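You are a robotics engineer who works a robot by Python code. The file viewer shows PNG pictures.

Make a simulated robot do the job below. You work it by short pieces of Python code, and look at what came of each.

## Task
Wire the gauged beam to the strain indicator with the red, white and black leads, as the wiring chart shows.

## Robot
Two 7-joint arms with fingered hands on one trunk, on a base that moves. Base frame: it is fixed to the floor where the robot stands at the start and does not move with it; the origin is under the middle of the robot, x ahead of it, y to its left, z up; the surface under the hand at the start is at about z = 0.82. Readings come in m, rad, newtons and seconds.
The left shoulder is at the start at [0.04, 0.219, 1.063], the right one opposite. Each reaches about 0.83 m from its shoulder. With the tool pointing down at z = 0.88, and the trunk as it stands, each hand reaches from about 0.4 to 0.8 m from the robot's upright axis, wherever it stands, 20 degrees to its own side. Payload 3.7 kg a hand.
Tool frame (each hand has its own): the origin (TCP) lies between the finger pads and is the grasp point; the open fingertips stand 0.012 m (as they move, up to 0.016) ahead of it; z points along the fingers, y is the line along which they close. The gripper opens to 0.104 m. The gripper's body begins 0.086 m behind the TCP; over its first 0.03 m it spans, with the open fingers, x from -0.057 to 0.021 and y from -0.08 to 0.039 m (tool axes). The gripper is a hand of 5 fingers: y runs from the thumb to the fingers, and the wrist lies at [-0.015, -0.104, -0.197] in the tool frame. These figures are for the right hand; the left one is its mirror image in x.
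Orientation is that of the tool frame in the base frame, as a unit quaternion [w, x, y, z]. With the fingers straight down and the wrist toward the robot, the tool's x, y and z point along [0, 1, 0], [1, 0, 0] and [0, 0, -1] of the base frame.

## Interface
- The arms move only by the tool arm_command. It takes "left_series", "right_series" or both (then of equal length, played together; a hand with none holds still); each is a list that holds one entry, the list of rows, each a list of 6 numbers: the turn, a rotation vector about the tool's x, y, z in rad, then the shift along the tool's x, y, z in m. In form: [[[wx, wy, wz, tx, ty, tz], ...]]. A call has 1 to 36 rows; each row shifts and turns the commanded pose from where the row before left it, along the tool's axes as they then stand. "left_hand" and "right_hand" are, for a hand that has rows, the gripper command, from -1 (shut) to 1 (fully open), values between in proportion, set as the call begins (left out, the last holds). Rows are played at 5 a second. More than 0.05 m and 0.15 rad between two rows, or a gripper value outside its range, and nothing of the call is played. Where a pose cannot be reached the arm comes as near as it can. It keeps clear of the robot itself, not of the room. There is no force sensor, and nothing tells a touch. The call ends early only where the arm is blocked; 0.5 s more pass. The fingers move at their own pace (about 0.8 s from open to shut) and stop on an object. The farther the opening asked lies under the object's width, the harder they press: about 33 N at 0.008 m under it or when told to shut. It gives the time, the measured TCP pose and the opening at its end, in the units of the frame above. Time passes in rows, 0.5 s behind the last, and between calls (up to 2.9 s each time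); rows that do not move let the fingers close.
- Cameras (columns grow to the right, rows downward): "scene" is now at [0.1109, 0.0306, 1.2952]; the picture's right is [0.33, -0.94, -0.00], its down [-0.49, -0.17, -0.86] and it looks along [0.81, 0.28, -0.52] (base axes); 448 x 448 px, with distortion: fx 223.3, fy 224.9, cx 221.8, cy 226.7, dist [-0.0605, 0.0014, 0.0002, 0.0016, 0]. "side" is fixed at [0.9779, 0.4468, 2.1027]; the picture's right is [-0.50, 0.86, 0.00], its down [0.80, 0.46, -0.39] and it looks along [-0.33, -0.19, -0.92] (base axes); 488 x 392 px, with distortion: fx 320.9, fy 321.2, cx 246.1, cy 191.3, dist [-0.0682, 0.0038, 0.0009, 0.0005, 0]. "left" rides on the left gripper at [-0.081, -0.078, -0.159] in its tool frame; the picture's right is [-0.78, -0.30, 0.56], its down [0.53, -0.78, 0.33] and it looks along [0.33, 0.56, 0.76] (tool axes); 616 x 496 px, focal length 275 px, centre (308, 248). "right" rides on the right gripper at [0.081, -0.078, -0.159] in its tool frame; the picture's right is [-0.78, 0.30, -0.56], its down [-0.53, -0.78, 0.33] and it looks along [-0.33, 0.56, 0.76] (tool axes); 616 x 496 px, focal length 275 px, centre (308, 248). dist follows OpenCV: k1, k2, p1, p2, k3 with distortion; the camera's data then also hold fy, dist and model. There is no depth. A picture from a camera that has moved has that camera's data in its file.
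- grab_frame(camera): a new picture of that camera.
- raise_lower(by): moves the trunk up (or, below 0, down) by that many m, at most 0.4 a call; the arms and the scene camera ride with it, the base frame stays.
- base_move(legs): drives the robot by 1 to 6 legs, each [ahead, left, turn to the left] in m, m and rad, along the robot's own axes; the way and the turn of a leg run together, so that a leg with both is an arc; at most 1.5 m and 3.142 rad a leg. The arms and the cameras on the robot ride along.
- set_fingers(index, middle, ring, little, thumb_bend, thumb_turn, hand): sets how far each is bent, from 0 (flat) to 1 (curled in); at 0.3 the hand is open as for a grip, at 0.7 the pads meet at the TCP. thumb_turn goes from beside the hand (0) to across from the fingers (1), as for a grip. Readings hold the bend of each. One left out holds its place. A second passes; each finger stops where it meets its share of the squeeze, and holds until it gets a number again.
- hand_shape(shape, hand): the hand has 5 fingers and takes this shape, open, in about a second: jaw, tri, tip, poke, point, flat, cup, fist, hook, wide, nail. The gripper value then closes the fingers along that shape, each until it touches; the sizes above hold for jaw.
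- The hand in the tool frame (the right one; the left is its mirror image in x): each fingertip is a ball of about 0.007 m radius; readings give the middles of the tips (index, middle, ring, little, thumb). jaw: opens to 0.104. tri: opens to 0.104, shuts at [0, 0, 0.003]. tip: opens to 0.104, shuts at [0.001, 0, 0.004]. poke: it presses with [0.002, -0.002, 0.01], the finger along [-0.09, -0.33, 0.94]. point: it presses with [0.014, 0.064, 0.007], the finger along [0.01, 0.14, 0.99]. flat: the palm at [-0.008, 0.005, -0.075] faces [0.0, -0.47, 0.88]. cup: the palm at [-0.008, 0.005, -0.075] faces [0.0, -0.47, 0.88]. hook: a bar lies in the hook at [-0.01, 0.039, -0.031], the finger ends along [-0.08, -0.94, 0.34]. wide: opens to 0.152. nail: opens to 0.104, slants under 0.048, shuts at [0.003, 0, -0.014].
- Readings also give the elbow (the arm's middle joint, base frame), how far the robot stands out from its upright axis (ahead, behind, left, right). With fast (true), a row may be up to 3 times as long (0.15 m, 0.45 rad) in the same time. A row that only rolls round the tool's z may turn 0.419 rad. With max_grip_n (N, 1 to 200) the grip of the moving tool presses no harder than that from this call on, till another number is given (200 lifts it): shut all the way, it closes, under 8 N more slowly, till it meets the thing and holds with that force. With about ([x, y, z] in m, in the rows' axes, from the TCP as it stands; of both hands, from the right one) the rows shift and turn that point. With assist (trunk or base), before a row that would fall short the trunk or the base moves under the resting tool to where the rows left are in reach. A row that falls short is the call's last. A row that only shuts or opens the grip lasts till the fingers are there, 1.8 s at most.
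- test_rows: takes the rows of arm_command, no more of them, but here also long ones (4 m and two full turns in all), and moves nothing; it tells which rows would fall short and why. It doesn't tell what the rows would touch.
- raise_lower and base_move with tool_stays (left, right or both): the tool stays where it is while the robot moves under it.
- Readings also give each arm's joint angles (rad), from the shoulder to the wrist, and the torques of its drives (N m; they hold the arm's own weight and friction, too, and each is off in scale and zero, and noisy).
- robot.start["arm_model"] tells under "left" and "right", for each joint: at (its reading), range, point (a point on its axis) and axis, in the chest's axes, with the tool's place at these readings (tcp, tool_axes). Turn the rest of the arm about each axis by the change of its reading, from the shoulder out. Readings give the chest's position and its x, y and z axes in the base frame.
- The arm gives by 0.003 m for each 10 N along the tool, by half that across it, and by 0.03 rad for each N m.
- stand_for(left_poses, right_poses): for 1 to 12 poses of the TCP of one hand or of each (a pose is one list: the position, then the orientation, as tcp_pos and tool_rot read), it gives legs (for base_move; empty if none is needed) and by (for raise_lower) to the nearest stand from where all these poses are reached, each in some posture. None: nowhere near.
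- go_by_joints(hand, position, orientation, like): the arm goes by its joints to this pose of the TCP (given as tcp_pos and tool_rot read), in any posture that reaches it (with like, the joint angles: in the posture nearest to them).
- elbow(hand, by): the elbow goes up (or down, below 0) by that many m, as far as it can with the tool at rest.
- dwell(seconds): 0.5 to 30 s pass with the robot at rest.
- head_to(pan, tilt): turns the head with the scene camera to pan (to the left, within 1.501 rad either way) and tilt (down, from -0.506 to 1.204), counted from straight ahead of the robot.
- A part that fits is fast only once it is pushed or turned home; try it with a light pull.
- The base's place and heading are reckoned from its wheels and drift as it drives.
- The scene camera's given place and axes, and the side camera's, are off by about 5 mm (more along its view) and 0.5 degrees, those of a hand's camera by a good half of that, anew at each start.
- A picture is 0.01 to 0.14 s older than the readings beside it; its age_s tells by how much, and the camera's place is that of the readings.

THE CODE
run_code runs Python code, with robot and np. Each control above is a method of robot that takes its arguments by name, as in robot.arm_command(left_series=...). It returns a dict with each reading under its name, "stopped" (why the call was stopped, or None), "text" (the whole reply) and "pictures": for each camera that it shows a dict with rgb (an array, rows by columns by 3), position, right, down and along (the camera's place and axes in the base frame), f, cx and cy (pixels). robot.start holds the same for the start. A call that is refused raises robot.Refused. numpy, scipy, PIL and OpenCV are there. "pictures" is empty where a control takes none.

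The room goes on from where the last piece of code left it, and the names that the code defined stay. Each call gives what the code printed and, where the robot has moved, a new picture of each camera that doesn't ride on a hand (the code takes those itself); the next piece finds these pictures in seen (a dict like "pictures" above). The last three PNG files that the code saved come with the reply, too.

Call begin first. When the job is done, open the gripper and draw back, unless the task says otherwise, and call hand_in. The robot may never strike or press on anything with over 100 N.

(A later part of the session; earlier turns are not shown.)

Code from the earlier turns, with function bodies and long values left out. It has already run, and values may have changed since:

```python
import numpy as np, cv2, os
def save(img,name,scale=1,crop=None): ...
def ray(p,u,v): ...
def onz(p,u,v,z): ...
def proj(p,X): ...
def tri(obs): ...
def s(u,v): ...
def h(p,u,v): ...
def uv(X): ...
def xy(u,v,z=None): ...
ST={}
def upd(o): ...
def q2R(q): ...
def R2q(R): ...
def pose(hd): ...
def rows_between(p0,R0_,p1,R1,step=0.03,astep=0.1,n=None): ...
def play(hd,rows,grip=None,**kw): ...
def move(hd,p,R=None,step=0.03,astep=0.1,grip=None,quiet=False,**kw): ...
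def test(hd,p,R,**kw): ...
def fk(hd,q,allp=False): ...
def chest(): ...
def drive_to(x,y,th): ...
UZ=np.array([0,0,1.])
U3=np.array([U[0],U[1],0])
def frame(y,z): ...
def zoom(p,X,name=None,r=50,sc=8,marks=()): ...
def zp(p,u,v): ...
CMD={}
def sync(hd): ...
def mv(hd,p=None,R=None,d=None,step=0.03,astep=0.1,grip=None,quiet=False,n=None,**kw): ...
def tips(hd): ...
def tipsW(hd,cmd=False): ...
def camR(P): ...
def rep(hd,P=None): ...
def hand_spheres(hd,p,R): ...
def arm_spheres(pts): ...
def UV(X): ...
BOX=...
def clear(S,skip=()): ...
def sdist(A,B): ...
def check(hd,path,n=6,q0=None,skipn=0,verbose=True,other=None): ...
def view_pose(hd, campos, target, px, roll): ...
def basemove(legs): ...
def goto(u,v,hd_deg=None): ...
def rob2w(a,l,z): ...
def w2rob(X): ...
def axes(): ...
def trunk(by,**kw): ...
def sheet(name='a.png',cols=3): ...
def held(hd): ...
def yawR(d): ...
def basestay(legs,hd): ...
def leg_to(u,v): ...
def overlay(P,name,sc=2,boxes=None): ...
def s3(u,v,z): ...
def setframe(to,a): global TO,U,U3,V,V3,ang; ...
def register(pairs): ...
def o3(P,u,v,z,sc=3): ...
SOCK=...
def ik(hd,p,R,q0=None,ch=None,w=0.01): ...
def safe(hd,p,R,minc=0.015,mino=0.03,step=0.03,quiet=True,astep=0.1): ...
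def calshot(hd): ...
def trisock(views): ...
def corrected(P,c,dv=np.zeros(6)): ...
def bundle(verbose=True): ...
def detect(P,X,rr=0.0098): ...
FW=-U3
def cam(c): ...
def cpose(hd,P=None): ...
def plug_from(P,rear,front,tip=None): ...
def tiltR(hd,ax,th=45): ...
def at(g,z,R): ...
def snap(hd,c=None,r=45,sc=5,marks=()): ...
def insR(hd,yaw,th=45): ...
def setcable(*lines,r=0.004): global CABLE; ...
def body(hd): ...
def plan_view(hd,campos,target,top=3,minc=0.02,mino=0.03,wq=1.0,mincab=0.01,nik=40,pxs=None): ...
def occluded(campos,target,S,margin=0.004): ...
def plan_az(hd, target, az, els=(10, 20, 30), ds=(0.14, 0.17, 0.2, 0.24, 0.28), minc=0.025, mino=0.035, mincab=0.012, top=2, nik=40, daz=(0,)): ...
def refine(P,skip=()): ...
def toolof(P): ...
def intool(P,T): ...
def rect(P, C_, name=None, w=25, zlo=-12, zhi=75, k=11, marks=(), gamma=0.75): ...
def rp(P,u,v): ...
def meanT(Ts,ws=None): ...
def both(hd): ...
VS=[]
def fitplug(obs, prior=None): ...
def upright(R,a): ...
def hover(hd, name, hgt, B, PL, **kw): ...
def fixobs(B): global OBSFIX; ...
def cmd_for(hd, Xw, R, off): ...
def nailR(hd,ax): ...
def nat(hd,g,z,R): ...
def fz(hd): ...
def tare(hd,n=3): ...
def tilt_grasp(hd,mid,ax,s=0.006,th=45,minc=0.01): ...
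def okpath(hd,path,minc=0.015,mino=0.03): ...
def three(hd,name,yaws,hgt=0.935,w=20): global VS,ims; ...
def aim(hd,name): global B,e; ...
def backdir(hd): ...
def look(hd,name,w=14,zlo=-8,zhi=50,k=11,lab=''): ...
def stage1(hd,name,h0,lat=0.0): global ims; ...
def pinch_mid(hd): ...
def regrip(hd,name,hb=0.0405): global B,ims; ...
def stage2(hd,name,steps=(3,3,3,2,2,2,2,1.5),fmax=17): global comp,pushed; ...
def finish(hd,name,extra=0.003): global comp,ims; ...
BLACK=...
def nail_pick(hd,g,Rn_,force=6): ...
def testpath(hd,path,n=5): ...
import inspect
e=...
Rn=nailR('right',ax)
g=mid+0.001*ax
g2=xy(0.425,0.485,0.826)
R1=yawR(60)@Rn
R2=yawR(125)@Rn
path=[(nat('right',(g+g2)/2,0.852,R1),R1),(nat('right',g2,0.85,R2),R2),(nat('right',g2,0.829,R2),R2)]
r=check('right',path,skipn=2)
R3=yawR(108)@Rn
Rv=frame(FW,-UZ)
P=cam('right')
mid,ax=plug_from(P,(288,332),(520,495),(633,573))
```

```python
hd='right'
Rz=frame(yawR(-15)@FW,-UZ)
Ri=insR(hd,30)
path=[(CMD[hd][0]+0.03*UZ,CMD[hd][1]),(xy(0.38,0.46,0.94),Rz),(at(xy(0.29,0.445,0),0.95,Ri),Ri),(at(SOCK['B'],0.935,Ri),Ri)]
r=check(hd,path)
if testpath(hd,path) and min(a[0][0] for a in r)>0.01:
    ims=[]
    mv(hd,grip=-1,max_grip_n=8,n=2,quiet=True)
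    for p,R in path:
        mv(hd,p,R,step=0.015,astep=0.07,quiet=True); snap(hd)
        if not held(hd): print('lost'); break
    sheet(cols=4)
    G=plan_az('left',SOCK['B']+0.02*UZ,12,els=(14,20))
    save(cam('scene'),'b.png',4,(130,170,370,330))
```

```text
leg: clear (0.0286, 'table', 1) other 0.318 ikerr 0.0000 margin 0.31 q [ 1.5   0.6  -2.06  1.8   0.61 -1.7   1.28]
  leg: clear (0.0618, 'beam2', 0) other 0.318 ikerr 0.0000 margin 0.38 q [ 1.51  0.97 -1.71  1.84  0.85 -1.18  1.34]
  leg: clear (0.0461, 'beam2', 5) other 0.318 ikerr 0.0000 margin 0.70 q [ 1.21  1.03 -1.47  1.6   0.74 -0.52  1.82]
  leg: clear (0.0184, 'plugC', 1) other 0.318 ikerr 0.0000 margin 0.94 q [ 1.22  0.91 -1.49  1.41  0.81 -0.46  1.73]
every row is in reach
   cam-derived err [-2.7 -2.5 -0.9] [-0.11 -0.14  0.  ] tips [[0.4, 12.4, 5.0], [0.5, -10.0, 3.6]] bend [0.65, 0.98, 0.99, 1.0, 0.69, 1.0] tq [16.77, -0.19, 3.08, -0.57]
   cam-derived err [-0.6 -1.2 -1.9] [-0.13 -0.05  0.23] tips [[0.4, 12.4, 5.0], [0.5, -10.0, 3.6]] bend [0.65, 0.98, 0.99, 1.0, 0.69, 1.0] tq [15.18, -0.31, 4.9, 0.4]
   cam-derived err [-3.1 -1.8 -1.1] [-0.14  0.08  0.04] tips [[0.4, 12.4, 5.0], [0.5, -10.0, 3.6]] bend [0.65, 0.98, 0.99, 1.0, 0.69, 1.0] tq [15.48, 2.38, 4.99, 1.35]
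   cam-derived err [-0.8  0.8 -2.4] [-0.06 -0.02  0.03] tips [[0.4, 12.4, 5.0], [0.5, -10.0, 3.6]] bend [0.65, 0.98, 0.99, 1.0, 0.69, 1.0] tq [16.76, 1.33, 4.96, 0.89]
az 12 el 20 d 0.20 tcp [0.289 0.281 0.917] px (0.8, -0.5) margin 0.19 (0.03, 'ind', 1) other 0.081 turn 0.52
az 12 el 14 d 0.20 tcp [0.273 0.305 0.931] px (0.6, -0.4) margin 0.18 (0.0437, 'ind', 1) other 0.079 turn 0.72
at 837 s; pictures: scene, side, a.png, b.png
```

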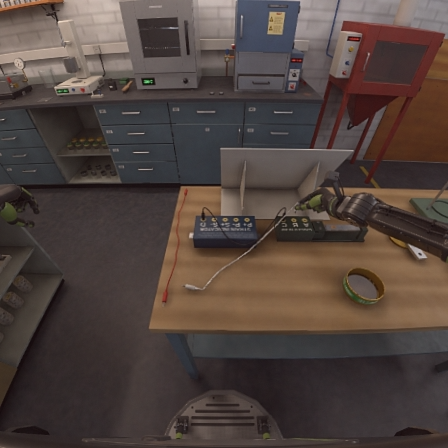

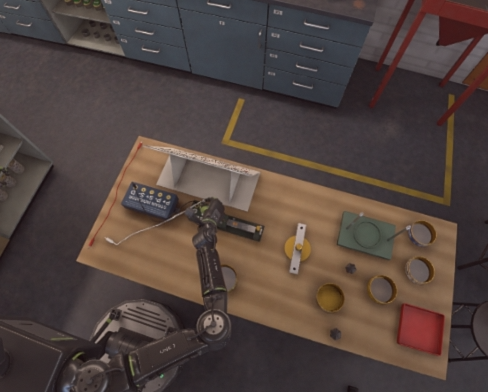

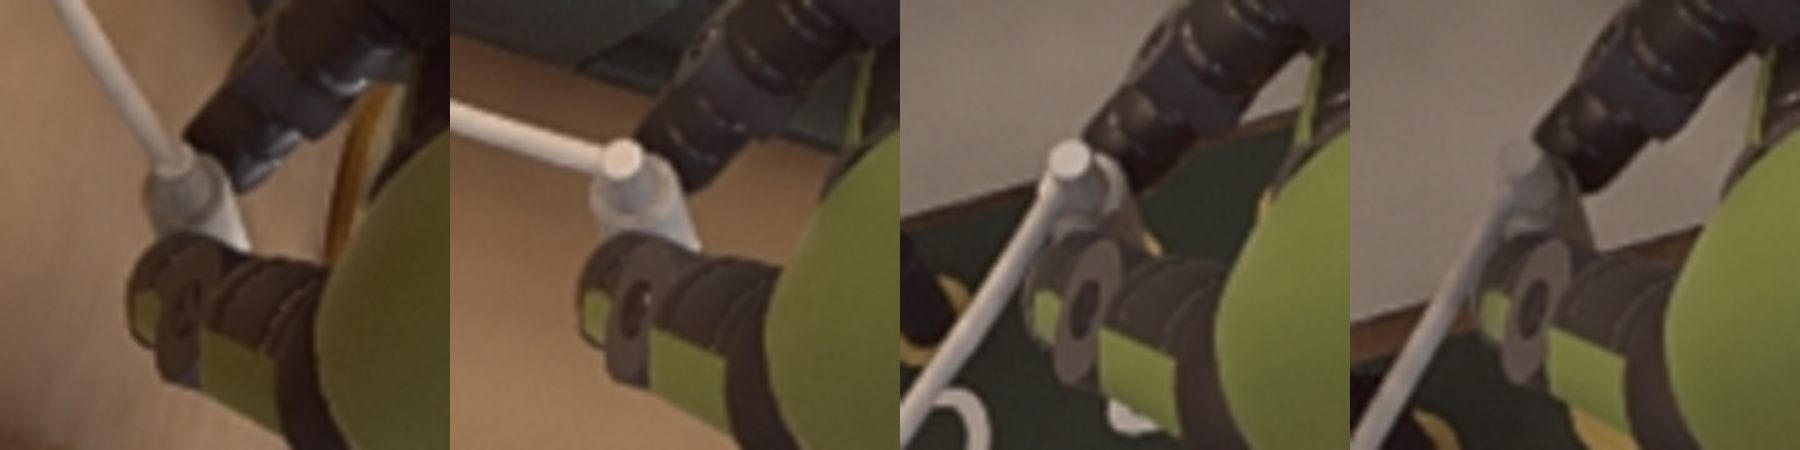

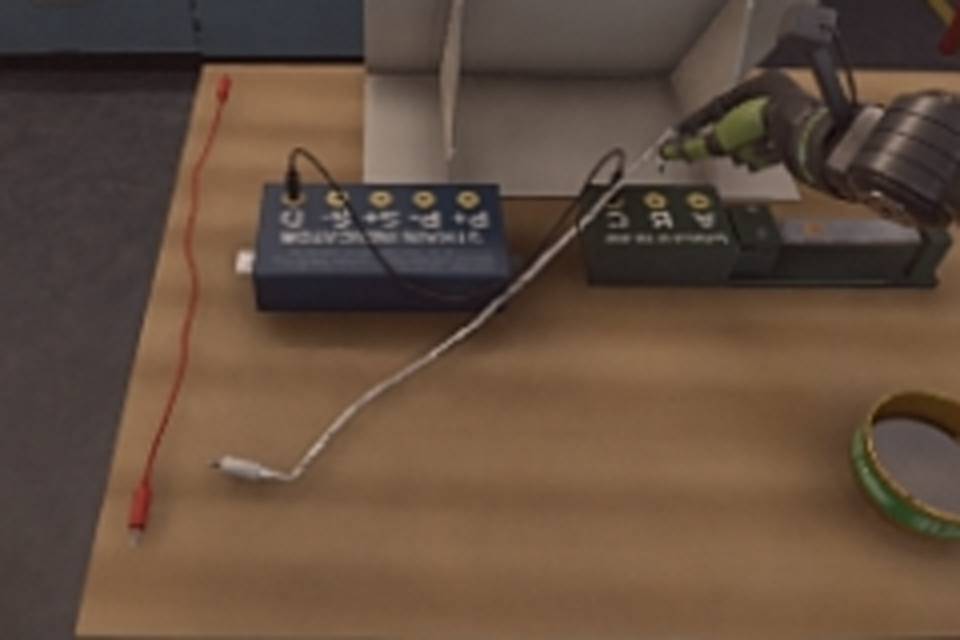

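```python
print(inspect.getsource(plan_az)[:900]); print(BLACK)
WHITE=[(0.256,0.435,0.95),(0.32,0.355,0.895),(0.385,0.27,0.85),(0.44,0.185,0.825),(0.49,0.14,0.823),(0.485,0.09,0.826)]
setcable(BLACK,WHITE)
S_=cam('scene'); S2=cam('side')
zoom(S_,xy(0.37,0.28,0.86),'a.png',r=90,sc=5,marks=[xy(*a) for a in WHITE+list(BLACK)])
zoom(S2,xy(0.37,0.28,0.86),'b.png',r=70,sc=6,marks=[xy(*a) for a in WHITE+list(BLACK)])
for az in (-15,0,12,25):
    G=plan_az('left',SOCK['B']+0.02*UZ,az,els=(14,20,26))
```

```text
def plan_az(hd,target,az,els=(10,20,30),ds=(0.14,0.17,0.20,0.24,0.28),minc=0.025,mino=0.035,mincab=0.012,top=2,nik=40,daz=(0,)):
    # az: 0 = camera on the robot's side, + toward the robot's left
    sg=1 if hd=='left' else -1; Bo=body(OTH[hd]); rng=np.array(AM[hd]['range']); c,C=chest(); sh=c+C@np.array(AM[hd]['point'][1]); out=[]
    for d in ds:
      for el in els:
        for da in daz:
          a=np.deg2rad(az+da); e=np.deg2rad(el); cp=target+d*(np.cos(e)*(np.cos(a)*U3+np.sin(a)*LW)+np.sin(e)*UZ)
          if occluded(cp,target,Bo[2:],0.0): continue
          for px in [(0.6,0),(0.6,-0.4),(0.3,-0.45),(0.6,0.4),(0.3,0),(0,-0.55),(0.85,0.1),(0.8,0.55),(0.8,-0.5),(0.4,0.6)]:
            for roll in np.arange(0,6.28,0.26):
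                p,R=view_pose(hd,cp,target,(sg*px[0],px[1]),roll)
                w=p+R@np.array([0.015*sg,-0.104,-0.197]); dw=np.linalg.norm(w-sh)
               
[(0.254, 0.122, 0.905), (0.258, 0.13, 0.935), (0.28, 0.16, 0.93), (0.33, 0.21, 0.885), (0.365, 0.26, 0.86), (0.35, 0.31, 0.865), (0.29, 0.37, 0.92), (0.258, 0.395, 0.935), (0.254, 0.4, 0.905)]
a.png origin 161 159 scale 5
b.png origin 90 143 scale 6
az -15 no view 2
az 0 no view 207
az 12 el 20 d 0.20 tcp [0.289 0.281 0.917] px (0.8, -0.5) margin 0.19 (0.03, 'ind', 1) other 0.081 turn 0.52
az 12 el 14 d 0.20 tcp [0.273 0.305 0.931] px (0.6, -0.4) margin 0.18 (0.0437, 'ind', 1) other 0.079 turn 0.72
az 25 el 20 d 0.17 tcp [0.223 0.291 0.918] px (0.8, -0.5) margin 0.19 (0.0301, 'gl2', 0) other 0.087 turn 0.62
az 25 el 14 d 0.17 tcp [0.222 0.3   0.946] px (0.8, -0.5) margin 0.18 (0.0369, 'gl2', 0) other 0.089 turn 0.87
at 837 s; pictures: a.png, b.png
```

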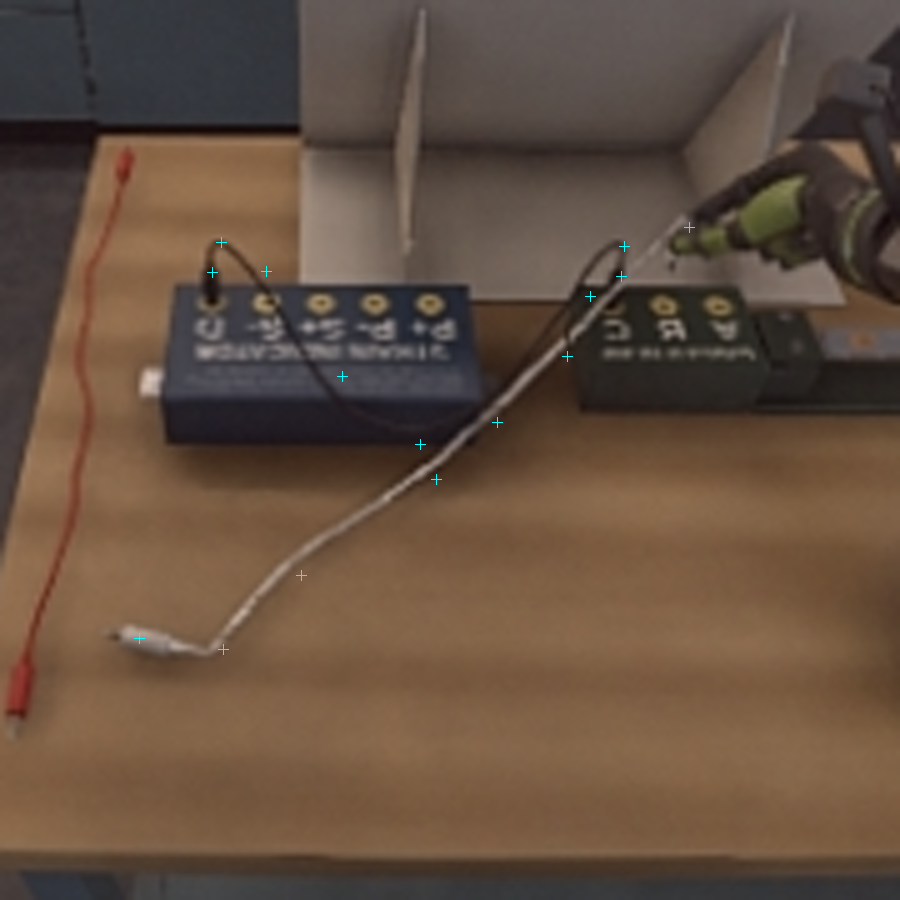

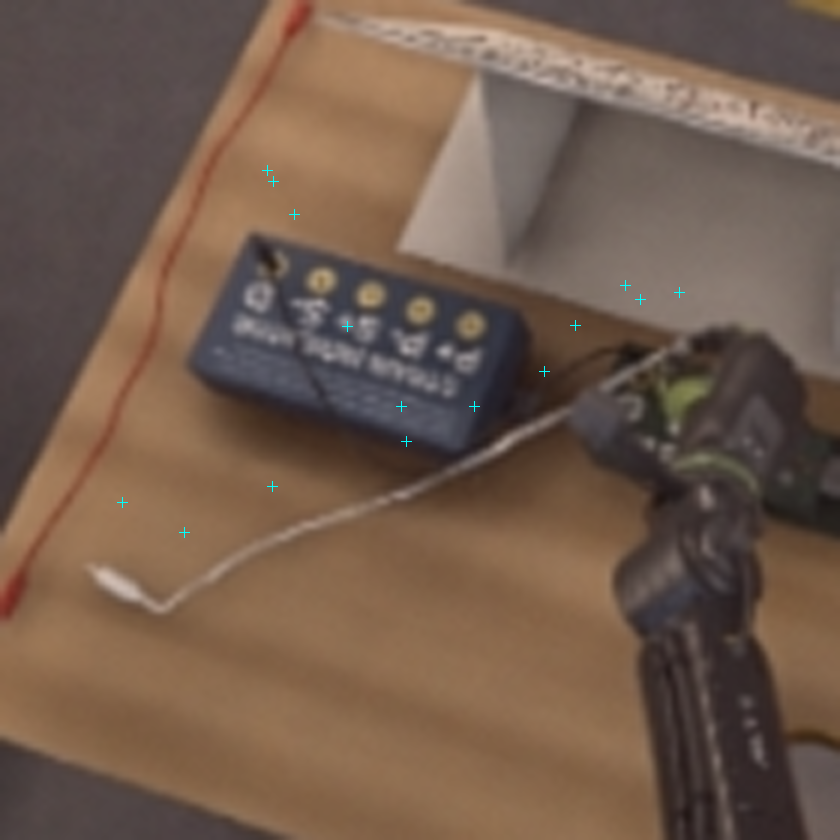

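```python
G=plan_az('left',SOCK['B']+0.02*UZ,16,els=(14,18),daz=(-4,0,4),ds=(0.15,0.17,0.185,0.20),top=4)
p_,R_=G[0][1:3]
ok=safe('left',p_+0.07*UZ+0.05*U3,R_) and safe('left',p_,R_,step=0.02)
print(ok)
if ok:
    three('right','B',[50,-10,25])
    save(VS[-1],'b.png',2)
```

```text
az 20 el 14 d 0.17 tcp [0.235 0.295 0.941] px (0.8, -0.5) margin 0.15 (0.0433, 'gl2', 0) other 0.088 turn 0.81
az 20 el 18 d 0.18 tcp [0.252 0.283 0.915] px (0.8, -0.5) margin 0.22 (0.0279, 'ind', 1) other 0.092 turn 0.58
az 20 el 14 d 0.18 tcp [0.248 0.291 0.945] px (0.8, -0.5) margin 0.21 (0.0538, 'gl2', 0) other 0.094 turn 0.81
az 16 el 14 d 0.18 tcp [0.259 0.289 0.941] px (0.8, -0.5) margin 0.18 (0.0529, 'ind', 1) other 0.093 turn 0.78
True
  refine right [0. 0. 0.] {}
  refine left [-0.1  0.   0.3] {'P+': [0.0, 0.0], 'B': [-0.0, -0.0]}
  tool-cmd (u,v,z) mm [-3.1 -0.4 -0.4] [-0.15 -0.01  0.07] tips [[0.4, 12.4, 5.0], [0.5, -10.0, 3.6]]
  refine right [-0.4  0.1  0.1] {'P-': [-0.1, -0.3], 'P+': [0.1, 0.3]}
  refine left [-0.1  0.   0.3] {'P-': [-0.1, 0.1], 'P+': [0.1, -0.1], 'B': [-0.0, -0.0]}
  tool-cmd (u,v,z) mm [-2.2  0.7  1. ] [-0.35 -0.02  0.16] tips [[0.7, 12.1, 3.4], [0.5, -10.0, 3.6]]
  refine right [-0.6  0.3 -0.1] {'P+': [0.0, -0.0]}
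  refine left [-0.1  0.1  0.3] {'P+': [0.0, 0.0], 'B': [-0.0, -0.0]}
  tool-cmd (u,v,z) mm [-1.2  0.1 -0.6] [-0.25 -0.2   0.24] tips [[0.7, 12.1, 3.4], [0.5, -10.0, 3.6]]
at 855 s; pictures: scene, side, a.png, b.png
```

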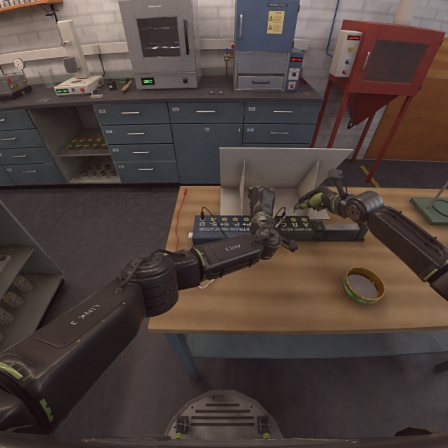

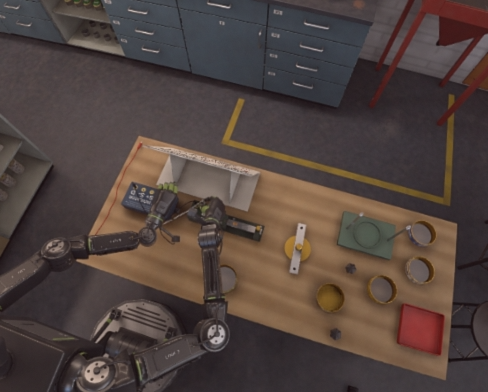

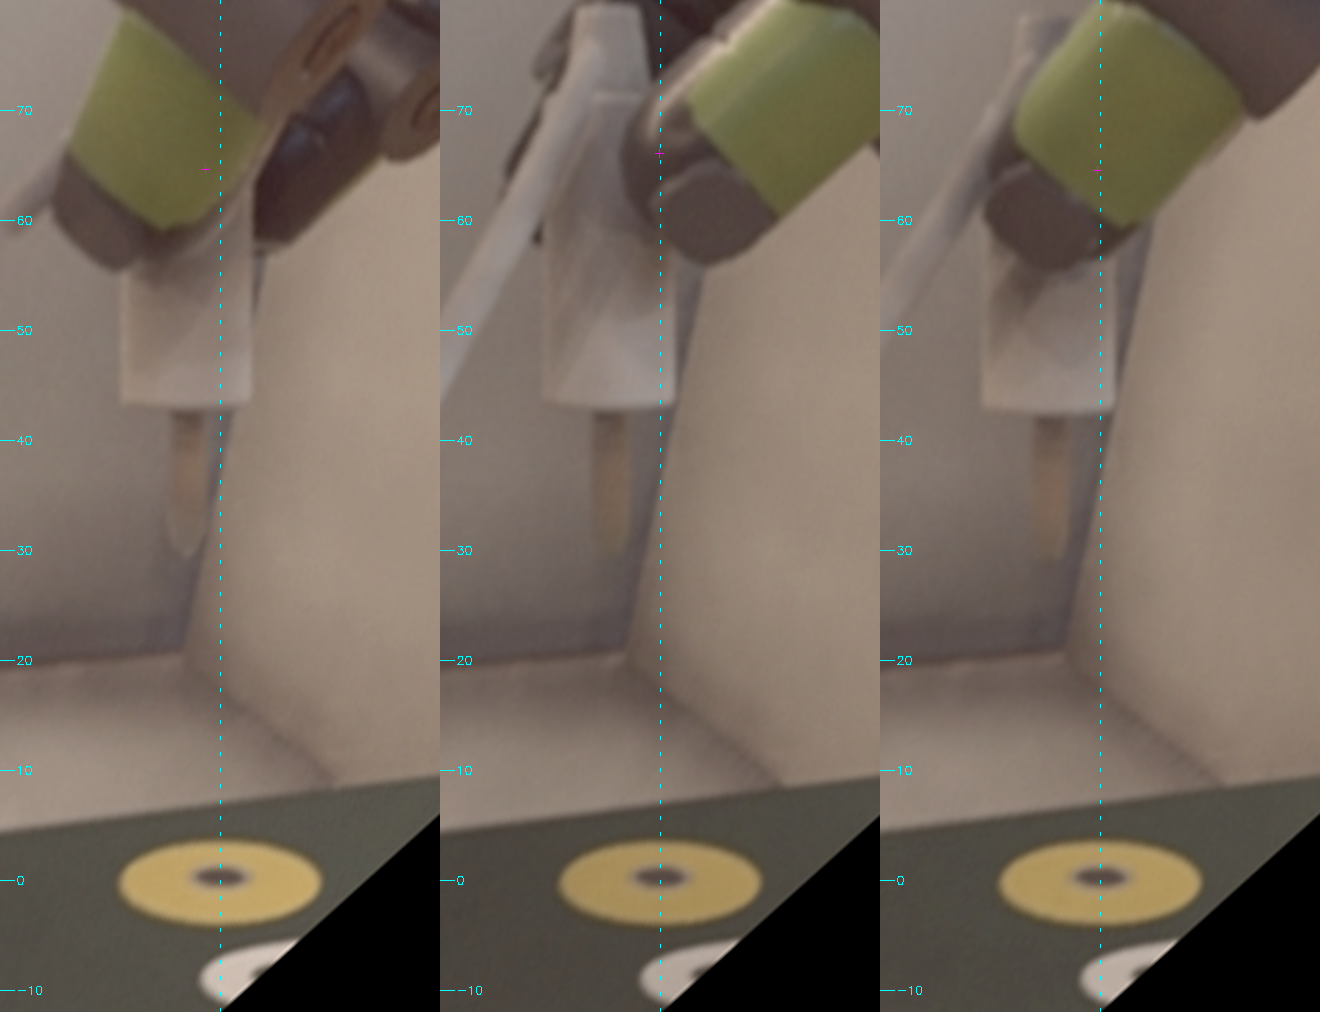

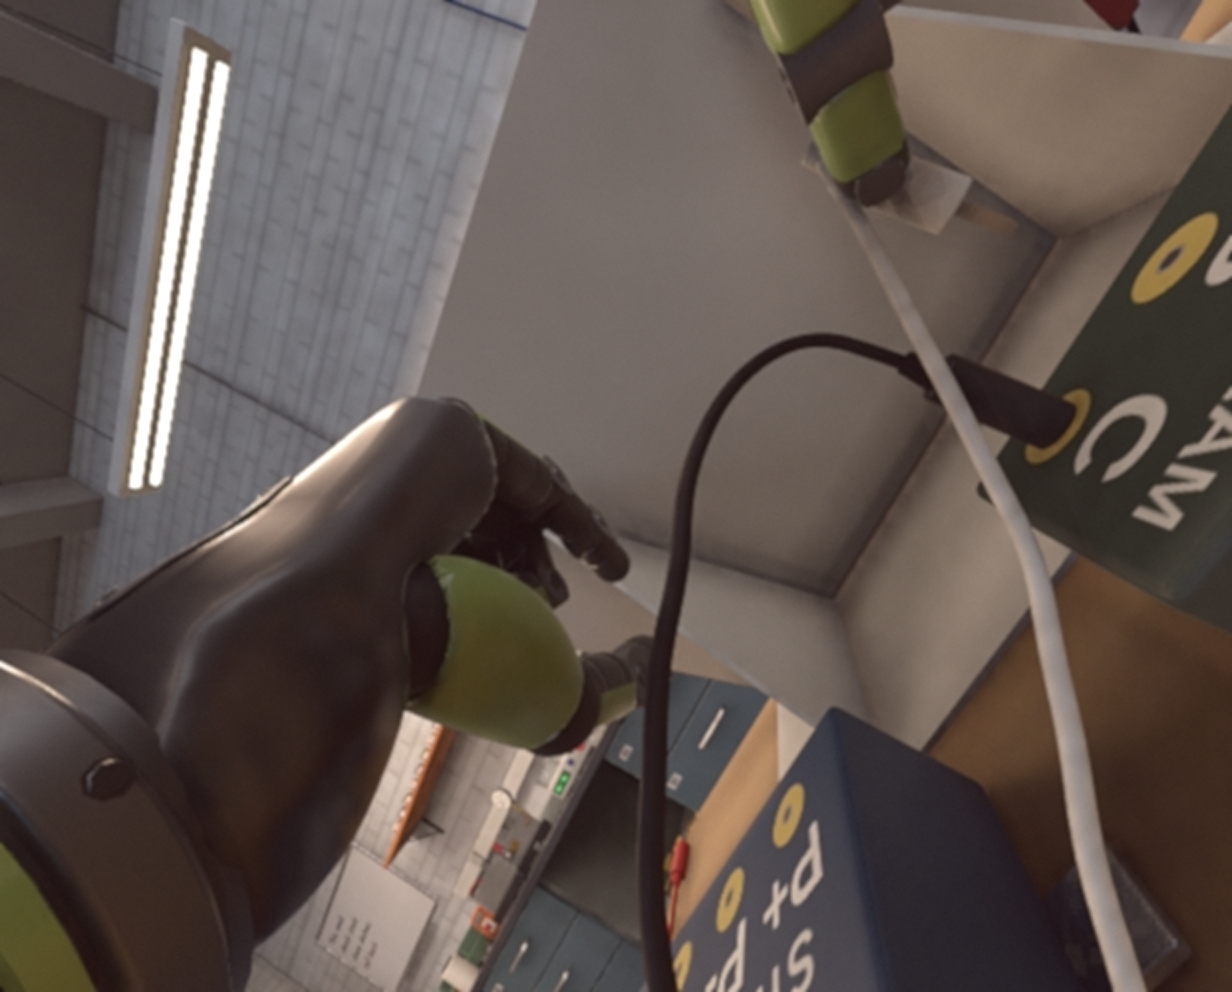

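```python
PL=fitplug([(VS[0],(187,560),(186.5,404),0.0),(VS[1],(172,561),(169.5,402),0.5),(VS[2],(171,566),(169,407),0.4)])
hover('right','B',0.008,VS[2],PL,step=0.006,astep=0.03)
aim('right','B')
```

```text
tip in tool [-23.4   2.3  32.2] axis [-0.715  -0.0137  0.699 ] res [-1.2 -0.5 -1.1  1.3  0.  -0.8 -2.2 -0.6 -0.5  0.2  1.3  0.1  1.6  1.9 -0.1]
right cmd [0.6486 0.0664 0.9176] err mm [-1.6 -1.1 -1.7] deg [-0.1 -0.  -0.1] w 0.0047
  refine right [-0.   0.2 -0.2] {'P+': [0.0, 0.0]}
  refine left [-0.1  0.   0.3] {'P+': [0.0, 0.0], 'B': [-0.0, -0.0]}
  tool-cmd (u,v,z) mm [-1.6 -0.3 -1.2] [-0.06 -0.   -0.06] tips [[0.7, 12.1, 3.4], [0.5, -10.0, 3.6]]
tip - socket (u,v,z) [-0.0005 -0.0003  0.0074] axis [-0.0035  0.0032 -1.    ]
at 856 s; pictures: scene, side, a.png
```

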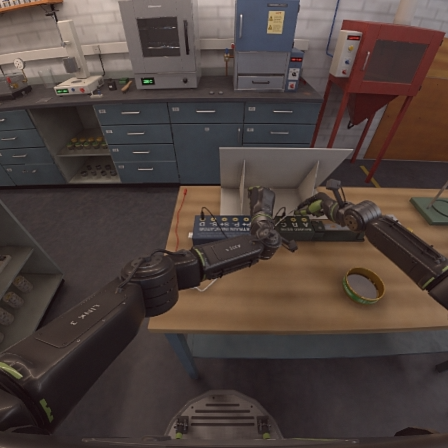

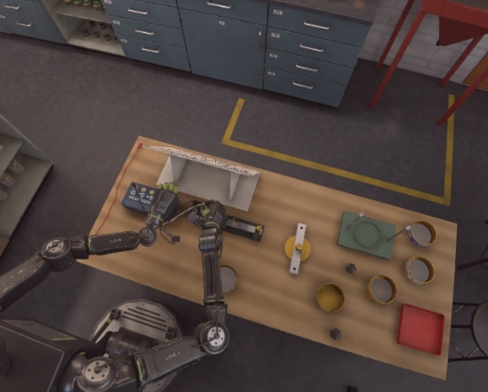

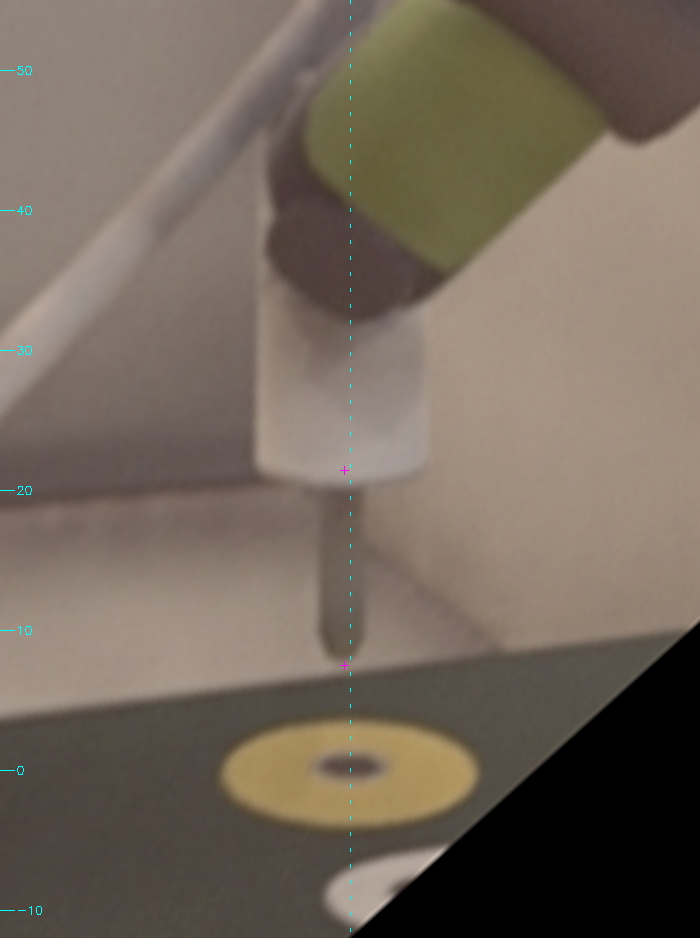

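```python
mv('right',d=0.0003*U3,quiet=True)
stage1('right','B',0.0076,lat=0.0005)
```

```text
1.0 err uvz [-3.1 -1.  -0.3] tips [[0.7, 12.1, 3.4], [0.5, -10.0, 3.6]] F [-1.3 -0.7 -0.9]
-1.0 err uvz [-1.6 -0.9 -0.3] tips [[0.7, 12.1, 3.4], [0.5, -10.0, 3.6]] F [ 1.3 -0.1  0.3]
-3.0 err uvz [-2.3  0.2 -0.7] tips [[0.7, 12.1, 3.4], [0.5, -10.0, 3.6]] F [-1.2 -0.6 -0.6]
-5.0 err uvz [-2.3 -1.8  1.1] tips [[0.7, 12.1, 3.4], [0.5, -10.0, 3.6]] F [-1.6  0.1  1.8]
-7.0 err uvz [-2.4 -0.6  1.1] tips [[0.7, 12.1, 3.4], [0.5, -10.0, 3.6]] F [-1.3 -1.1  2.2]
-9.0 err uvz [-3.4 -0.8  2. ] tips [[1.2, 11.0, 5.1], [0.0, -8.8, 2.2]] F [-1.3 -0.6  3.5]
-10.5 err uvz [-3.5 -0.8  1.8] tips [[1.0, 10.5, 4.1], [0.0, -8.8, 2.2]] F [-1.8 -0.4  2.5]
at 863 s; pictures: scene, side, a.png
```

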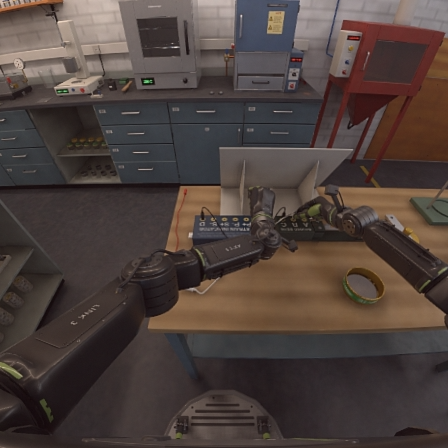

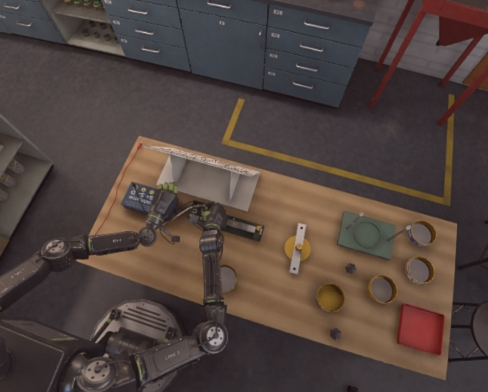

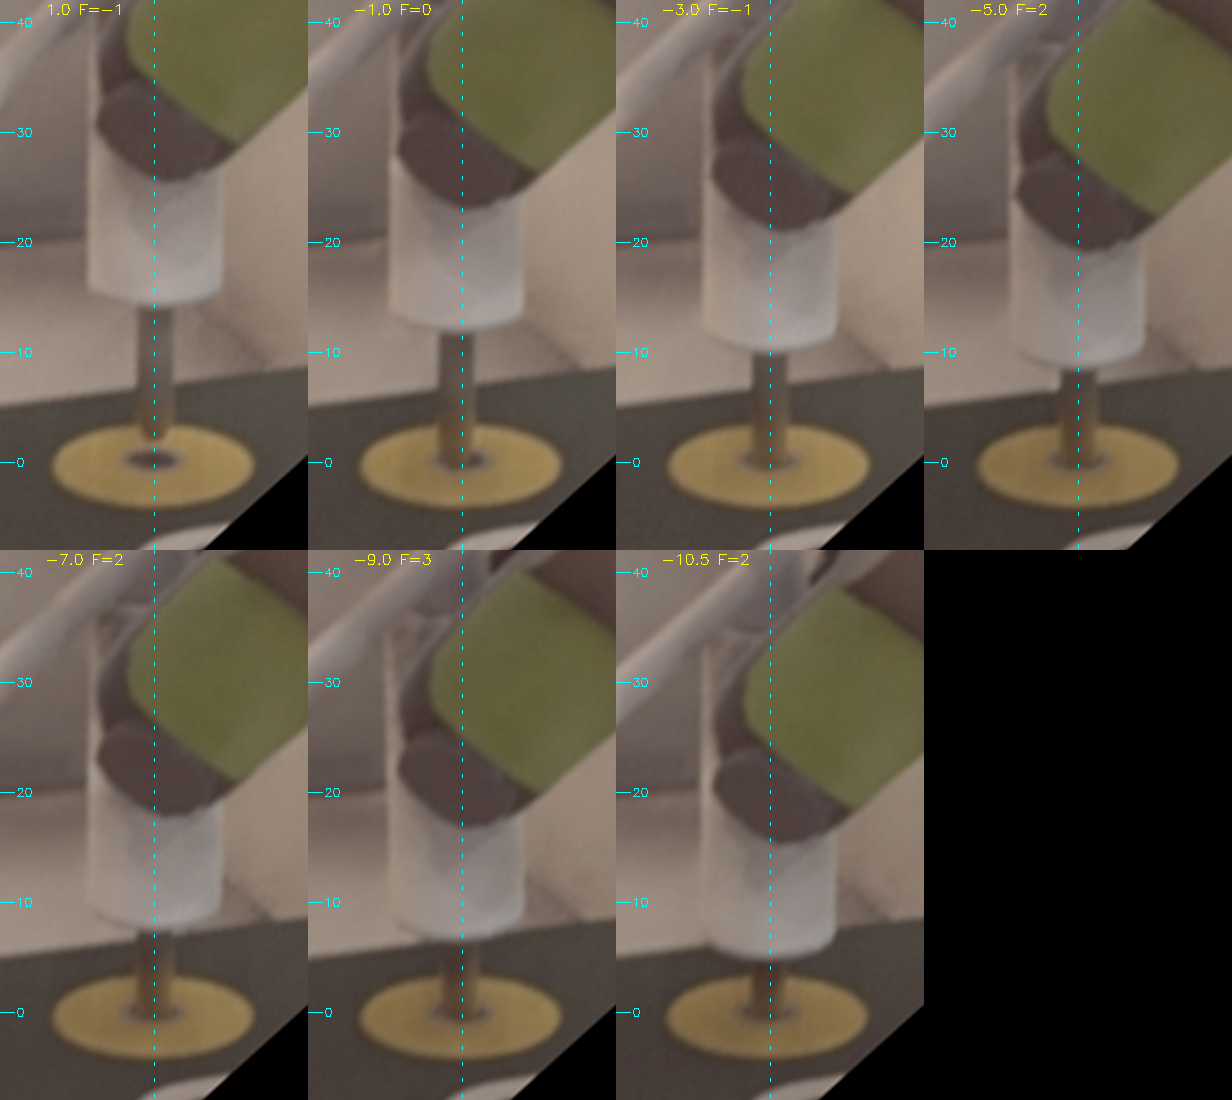

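```python
hd='right'
p0,R0=CMD[hd]; Y=yawR(22); c=SOCK['B']
pn=c+Y@(p0-c)+0.0015*UZ; Rn_=Y@R0
r=check(hd,[(pn,Rn_),(pn+0.012*UZ,Rn_),(pn-0.008*UZ,Rn_)],skipn=2,n=2)
if min(a[0][0] for a in r)>0.008:
    mv(hd,d=0.0015*UZ,quiet=True); mv(hd,grip=-0.62,n=3,quiet=True)
    mv(hd,pn,Rn_,astep=0.05,quiet=True)
    mv(hd,d=-0.0015*UZ,quiet=True)
    regrip(hd,'B'); sheet(cols=2)
```

```text
leg: clear (-0.0062, 'beam2', 3) other 0.097 ikerr 0.0001 margin 0.90 q [ 0.86  0.65 -0.69  0.93  1.66 -0.81  0.06]
  leg: clear (0.0005, 'beam2', 3) other 0.110 ikerr 0.0000 margin 0.91 q [ 0.88  0.66 -0.69  0.96  1.65 -0.82  0.1 ]
  leg: clear (-0.0134, 'beam2', 3) other 0.109 ikerr 0.0000 margin 0.88 q [ 0.86  0.64 -0.68  0.91  1.67 -0.8   0.03]
at 863 s; pictures: none, as the robot has not moved
```

```python
print(np.round(ST['right_joint angles'],2))
for a in (0,10,22,-20):
    Y=yawR(a); pn=c+Y@(p0-c); S=hand_spheres(hd,pn,Y@R0); print(a,clear(S[2:])); print(np.round([np.r_[uv(s[:3]),s[3]] for s in S],3))
save(cam('right'),'a.png',2)
```

```text
[ 0.83  0.81 -0.94  1.34  0.94 -0.52  1.2 ]
0 (-0.007, 'beam2', 3)
[[0.248 0.449 0.898 0.008]
 [0.274 0.437 0.898 0.009]
 [0.244 0.472 0.918 0.011]
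 [0.246 0.49  0.935 0.012]
 [0.259 0.491 0.915 0.018]
 [0.272 0.508 0.905 0.017]
 [0.295 0.448 0.917 0.012]
 [0.317 0.462 0.937 0.017]
 [0.268 0.504 0.956 0.022]
 [0.283 0.524 0.931 0.024]
 [0.316 0.511 0.957 0.042]
 [0.351 0.514 0.974 0.04 ]
 [0.384 0.524 1.    0.038]
 [0.422 0.536 1.025 0.048]
 [0.368 0.462 1.079 0.028]
 [0.38  0.491 1.046 0.015]]
10 (-0.007, 'beam2', 3)
[[0.246 0.448 0.898 0.008]
 [0.274 0.44  0.898 0.009]
 [0.238 0.47  0.918 0.011]
 [0.237 0.488 0.935 0.012]
 [0.25  0.491 0.915 0.018]
 [0.259 0.51  0.905 0.017]
 [0.292 0.455 0.917 0.012]
 [0.312 0.472 0.937 0.017]
 [0.257 0.505 0.956 0.022]
 [0.268 0.528 0.931 0.024]
 [0.302 0.52  0.957 0.042]
 [0.336 0.53  0.974 0.04 ]
 [0.367 0.546 1.    0.038]
 [0.402 0.564 1.025 0.048]
 [0.363 0.482 1.079 0.028]
 [0.369 0.513 1.046 0.015]]
22 (-0.0069, 'beam2', 3)
[[0.245 0.446 0.898 0.008]
 [0.273 0.444 0.898 0.009]
 [0.232 0.466 0.918 0.011]
 [0.227 0.484 0.935 0.012]
 [0.239 0.489 0.915 0.018]
 [0.244 0.51  0.905 0.017]
 [0.288 0.463 0.917 0.012]
 [0.303 0.483 0.937 0.017]
 [0.243 0.504 0.956 0.022]
 [0.249 0.529 0.931 0.024]
 [0.284 0.528 0.957 0.042]
 [0.315 0.545 0.974 0.04 ]
 [0.342 0.567 1.    0.038]
 [0.373 0.592 1.025 0.048]
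 [0.351 0.503 1.079 0.028]
 [0.351 0.535 1.046 0.015]]
-20 (-0.007, 'beam2', 3)
[[0.252 0.45  0.898 0.008]
 [0.272 0.43  0.898 0.009]
 [0.256 0.473 0.918 0.011]
 [0.265 0.49  0.935 0.012]
 [0.277 0.486 0.915 0.018]
 [0.295 0.498 0.905 0.017]
 [0.296 0.434 0.917 0.012]
 [0.321 0.439 0.937 0.017]
 [0.29  0.495 0.956 0.022]
 [0.311 0.509 0.931 0.024]
 [0.337 0.485 0.957 0.042]
 [0.371 0.476 0.974 0.04 ]
 [0.406 0.475 1.    0.038]
 [0.445 0.473 1.025 0.048]
 [0.37  0.422 1.079 0.028]
 [0.391 0.445 1.046 0.015]]
at 863 s; pictures: a.png
```

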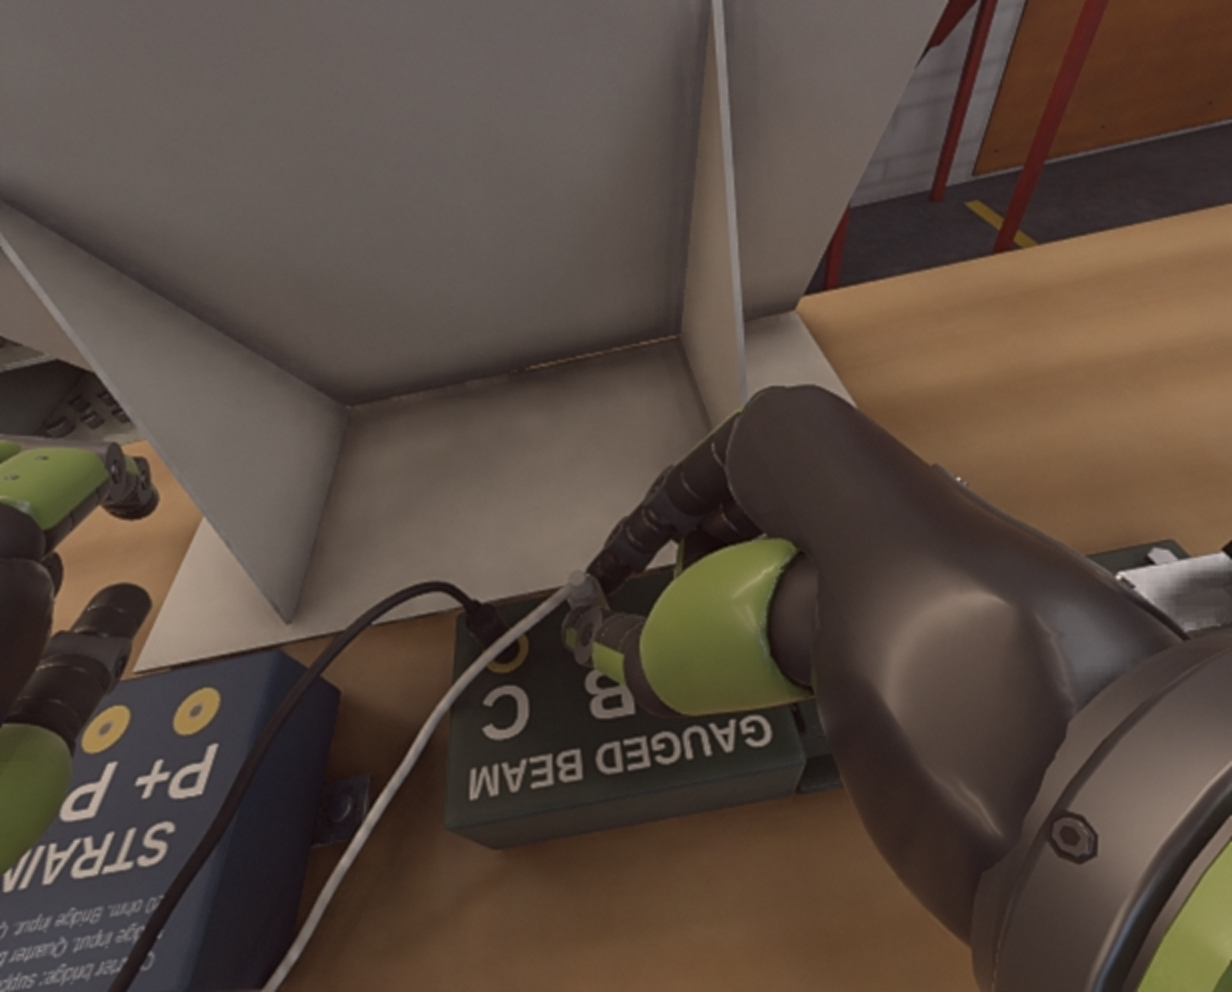

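```python
BOX['beam2']=([0.245,0.495,0.82],[0.32,0.65,0.872]); BOX['knob']=([0.245,0.65,0.82],[0.32,0.70,0.90])
Y=yawR(18); pn=c+Y@(p0-c)+0.0015*UZ; Rn_=Y@R0
r=check(hd,[(pn,Rn_),(pn+0.012*UZ,Rn_),(pn-0.004*UZ,Rn_)],skipn=2,n=2)
if min(a[0][0] for a in r)>0.008 and testpath(hd,[(pn,Rn_)]):
    mv(hd,d=0.0015*UZ,quiet=True); mv(hd,grip=-0.62,n=3,quiet=True)
    mv(hd,pn,Rn_,astep=0.05,quiet=True)
    mv(hd,d=-0.0015*UZ,quiet=True)
    regrip(hd,'B'); sheet(cols=2); zoom(cam('right'),(302,302),'b.png',r=60,sc=6)
```

```text
leg: clear (0.0168, 'beam2', 3) other 0.095 ikerr 0.0001 margin 0.99 q [ 0.84  0.69 -0.75  1.03  1.61 -0.71  0.21]
  leg: clear (0.0235, 'beam2', 3) other 0.106 ikerr 0.0000 margin 1.01 q [ 0.86  0.71 -0.75  1.06  1.6  -0.72  0.25]
  leg: clear (0.0135, 'beam2', 3) other 0.105 ikerr 0.0000 margin 0.98 q [ 0.84  0.69 -0.74  1.02  1.62 -0.71  0.19]
every row is in reach
  refine right [ 0.1  0.2 -0.3] {'P-': [0.1, -0.1], 'P+': [-0.1, 0.1]}
  refine left [-0.   0.1  0.3] {'P-': [-0.1, 0.0], 'P+': [0.0, -0.0]}
  tool-cmd (u,v,z) mm [-0.8 -0.  -1. ] [-0.26 -0.21 -0.3 ] tips [[0.8, 16.5, 3.3], [-0.2, -18.0, 2.4]]
  centring [-1.7  0.1 -1.5]
open err uvz [-3.2 -0.7  0. ] tips [[0.8, 16.5, 3.3], [-0.2, -18.0, 2.4]] F [0.8 1.1 0.9]
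shut err uvz [-3.1 -0.6  0.4] tips [[2.1, 7.9, 4.5], [0.4, -8.7, 4.5]] F [-0.2 -0.4  0.6]
b.png origin 242 242 scale 6
at 873 s; pictures: scene, side, a.png, b.png
```

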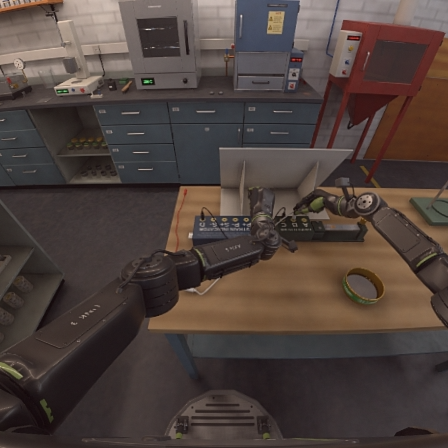

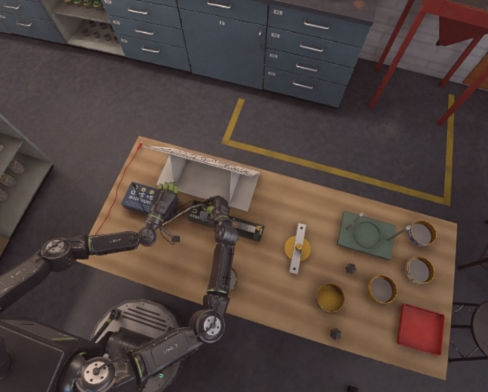

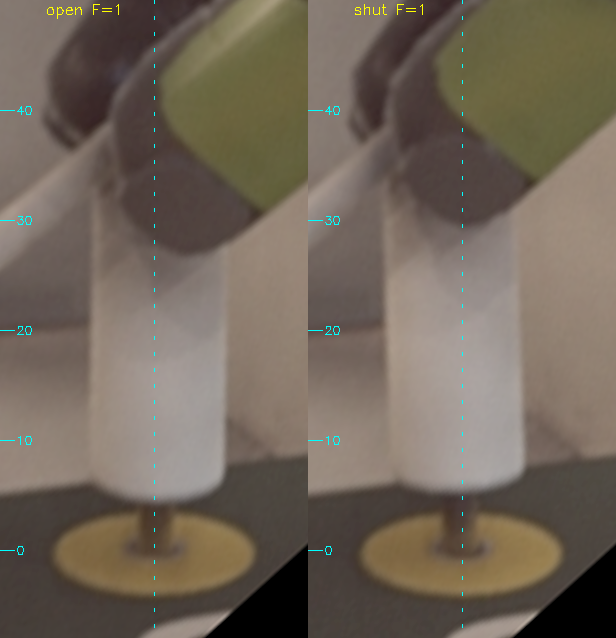

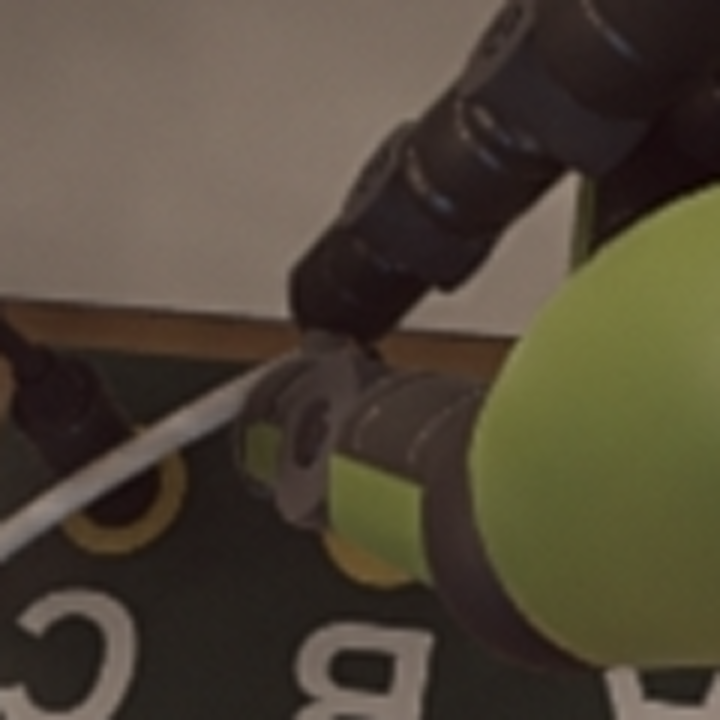

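```python
mv(hd,d=0.0006*e,quiet=True)
comp=0;pushed=0;stage2(hd,'B')
```

```text
-3.0 err uvz [-2.5 -0.2  1.8] tips [[1.8, 8.1, 4.9], [0.4, -8.7, 4.5]] F [-1.5 -1.1  4.3]
-6.0 err uvz [-3.6 -0.1  5.3] tips [[1.8, 8.1, 4.9], [0.4, -8.7, 4.5]] F [-0.9 -1.7  7.8]
-9.0 err uvz [-2.1 -1.1  5.3] tips [[1.8, 8.1, 4.9], [2.0, -8.2, 4.3]] F [-0.6 -1.9 10.4]
-11.0 err uvz [-2.4 -1.1  6.9] tips [[1.8, 8.1, 4.9], [3.6, -8.0, 4.6]] F [ 1.1 -1.2 12.5]
-13.0 err uvz [-4.  -0.7  8.8] tips [[1.8, 8.1, 4.9], [3.6, -8.0, 4.6]] F [-0.4 -2.2 12.9]
-15.0 err uvz [-4.  -1.1 10.3] tips [[1.8, 8.1, 4.9], [3.6, -8.4, 3.5]] F [-2.  -2.2 15.1]
-17.0 err uvz [-4.7 -1.5 11.2] tips [[2.0, 7.6, 5.2], [3.6, -8.4, 3.5]] F [-2.4 -3.6 18.1]
at 880 s; pictures: scene, side, a.png
```

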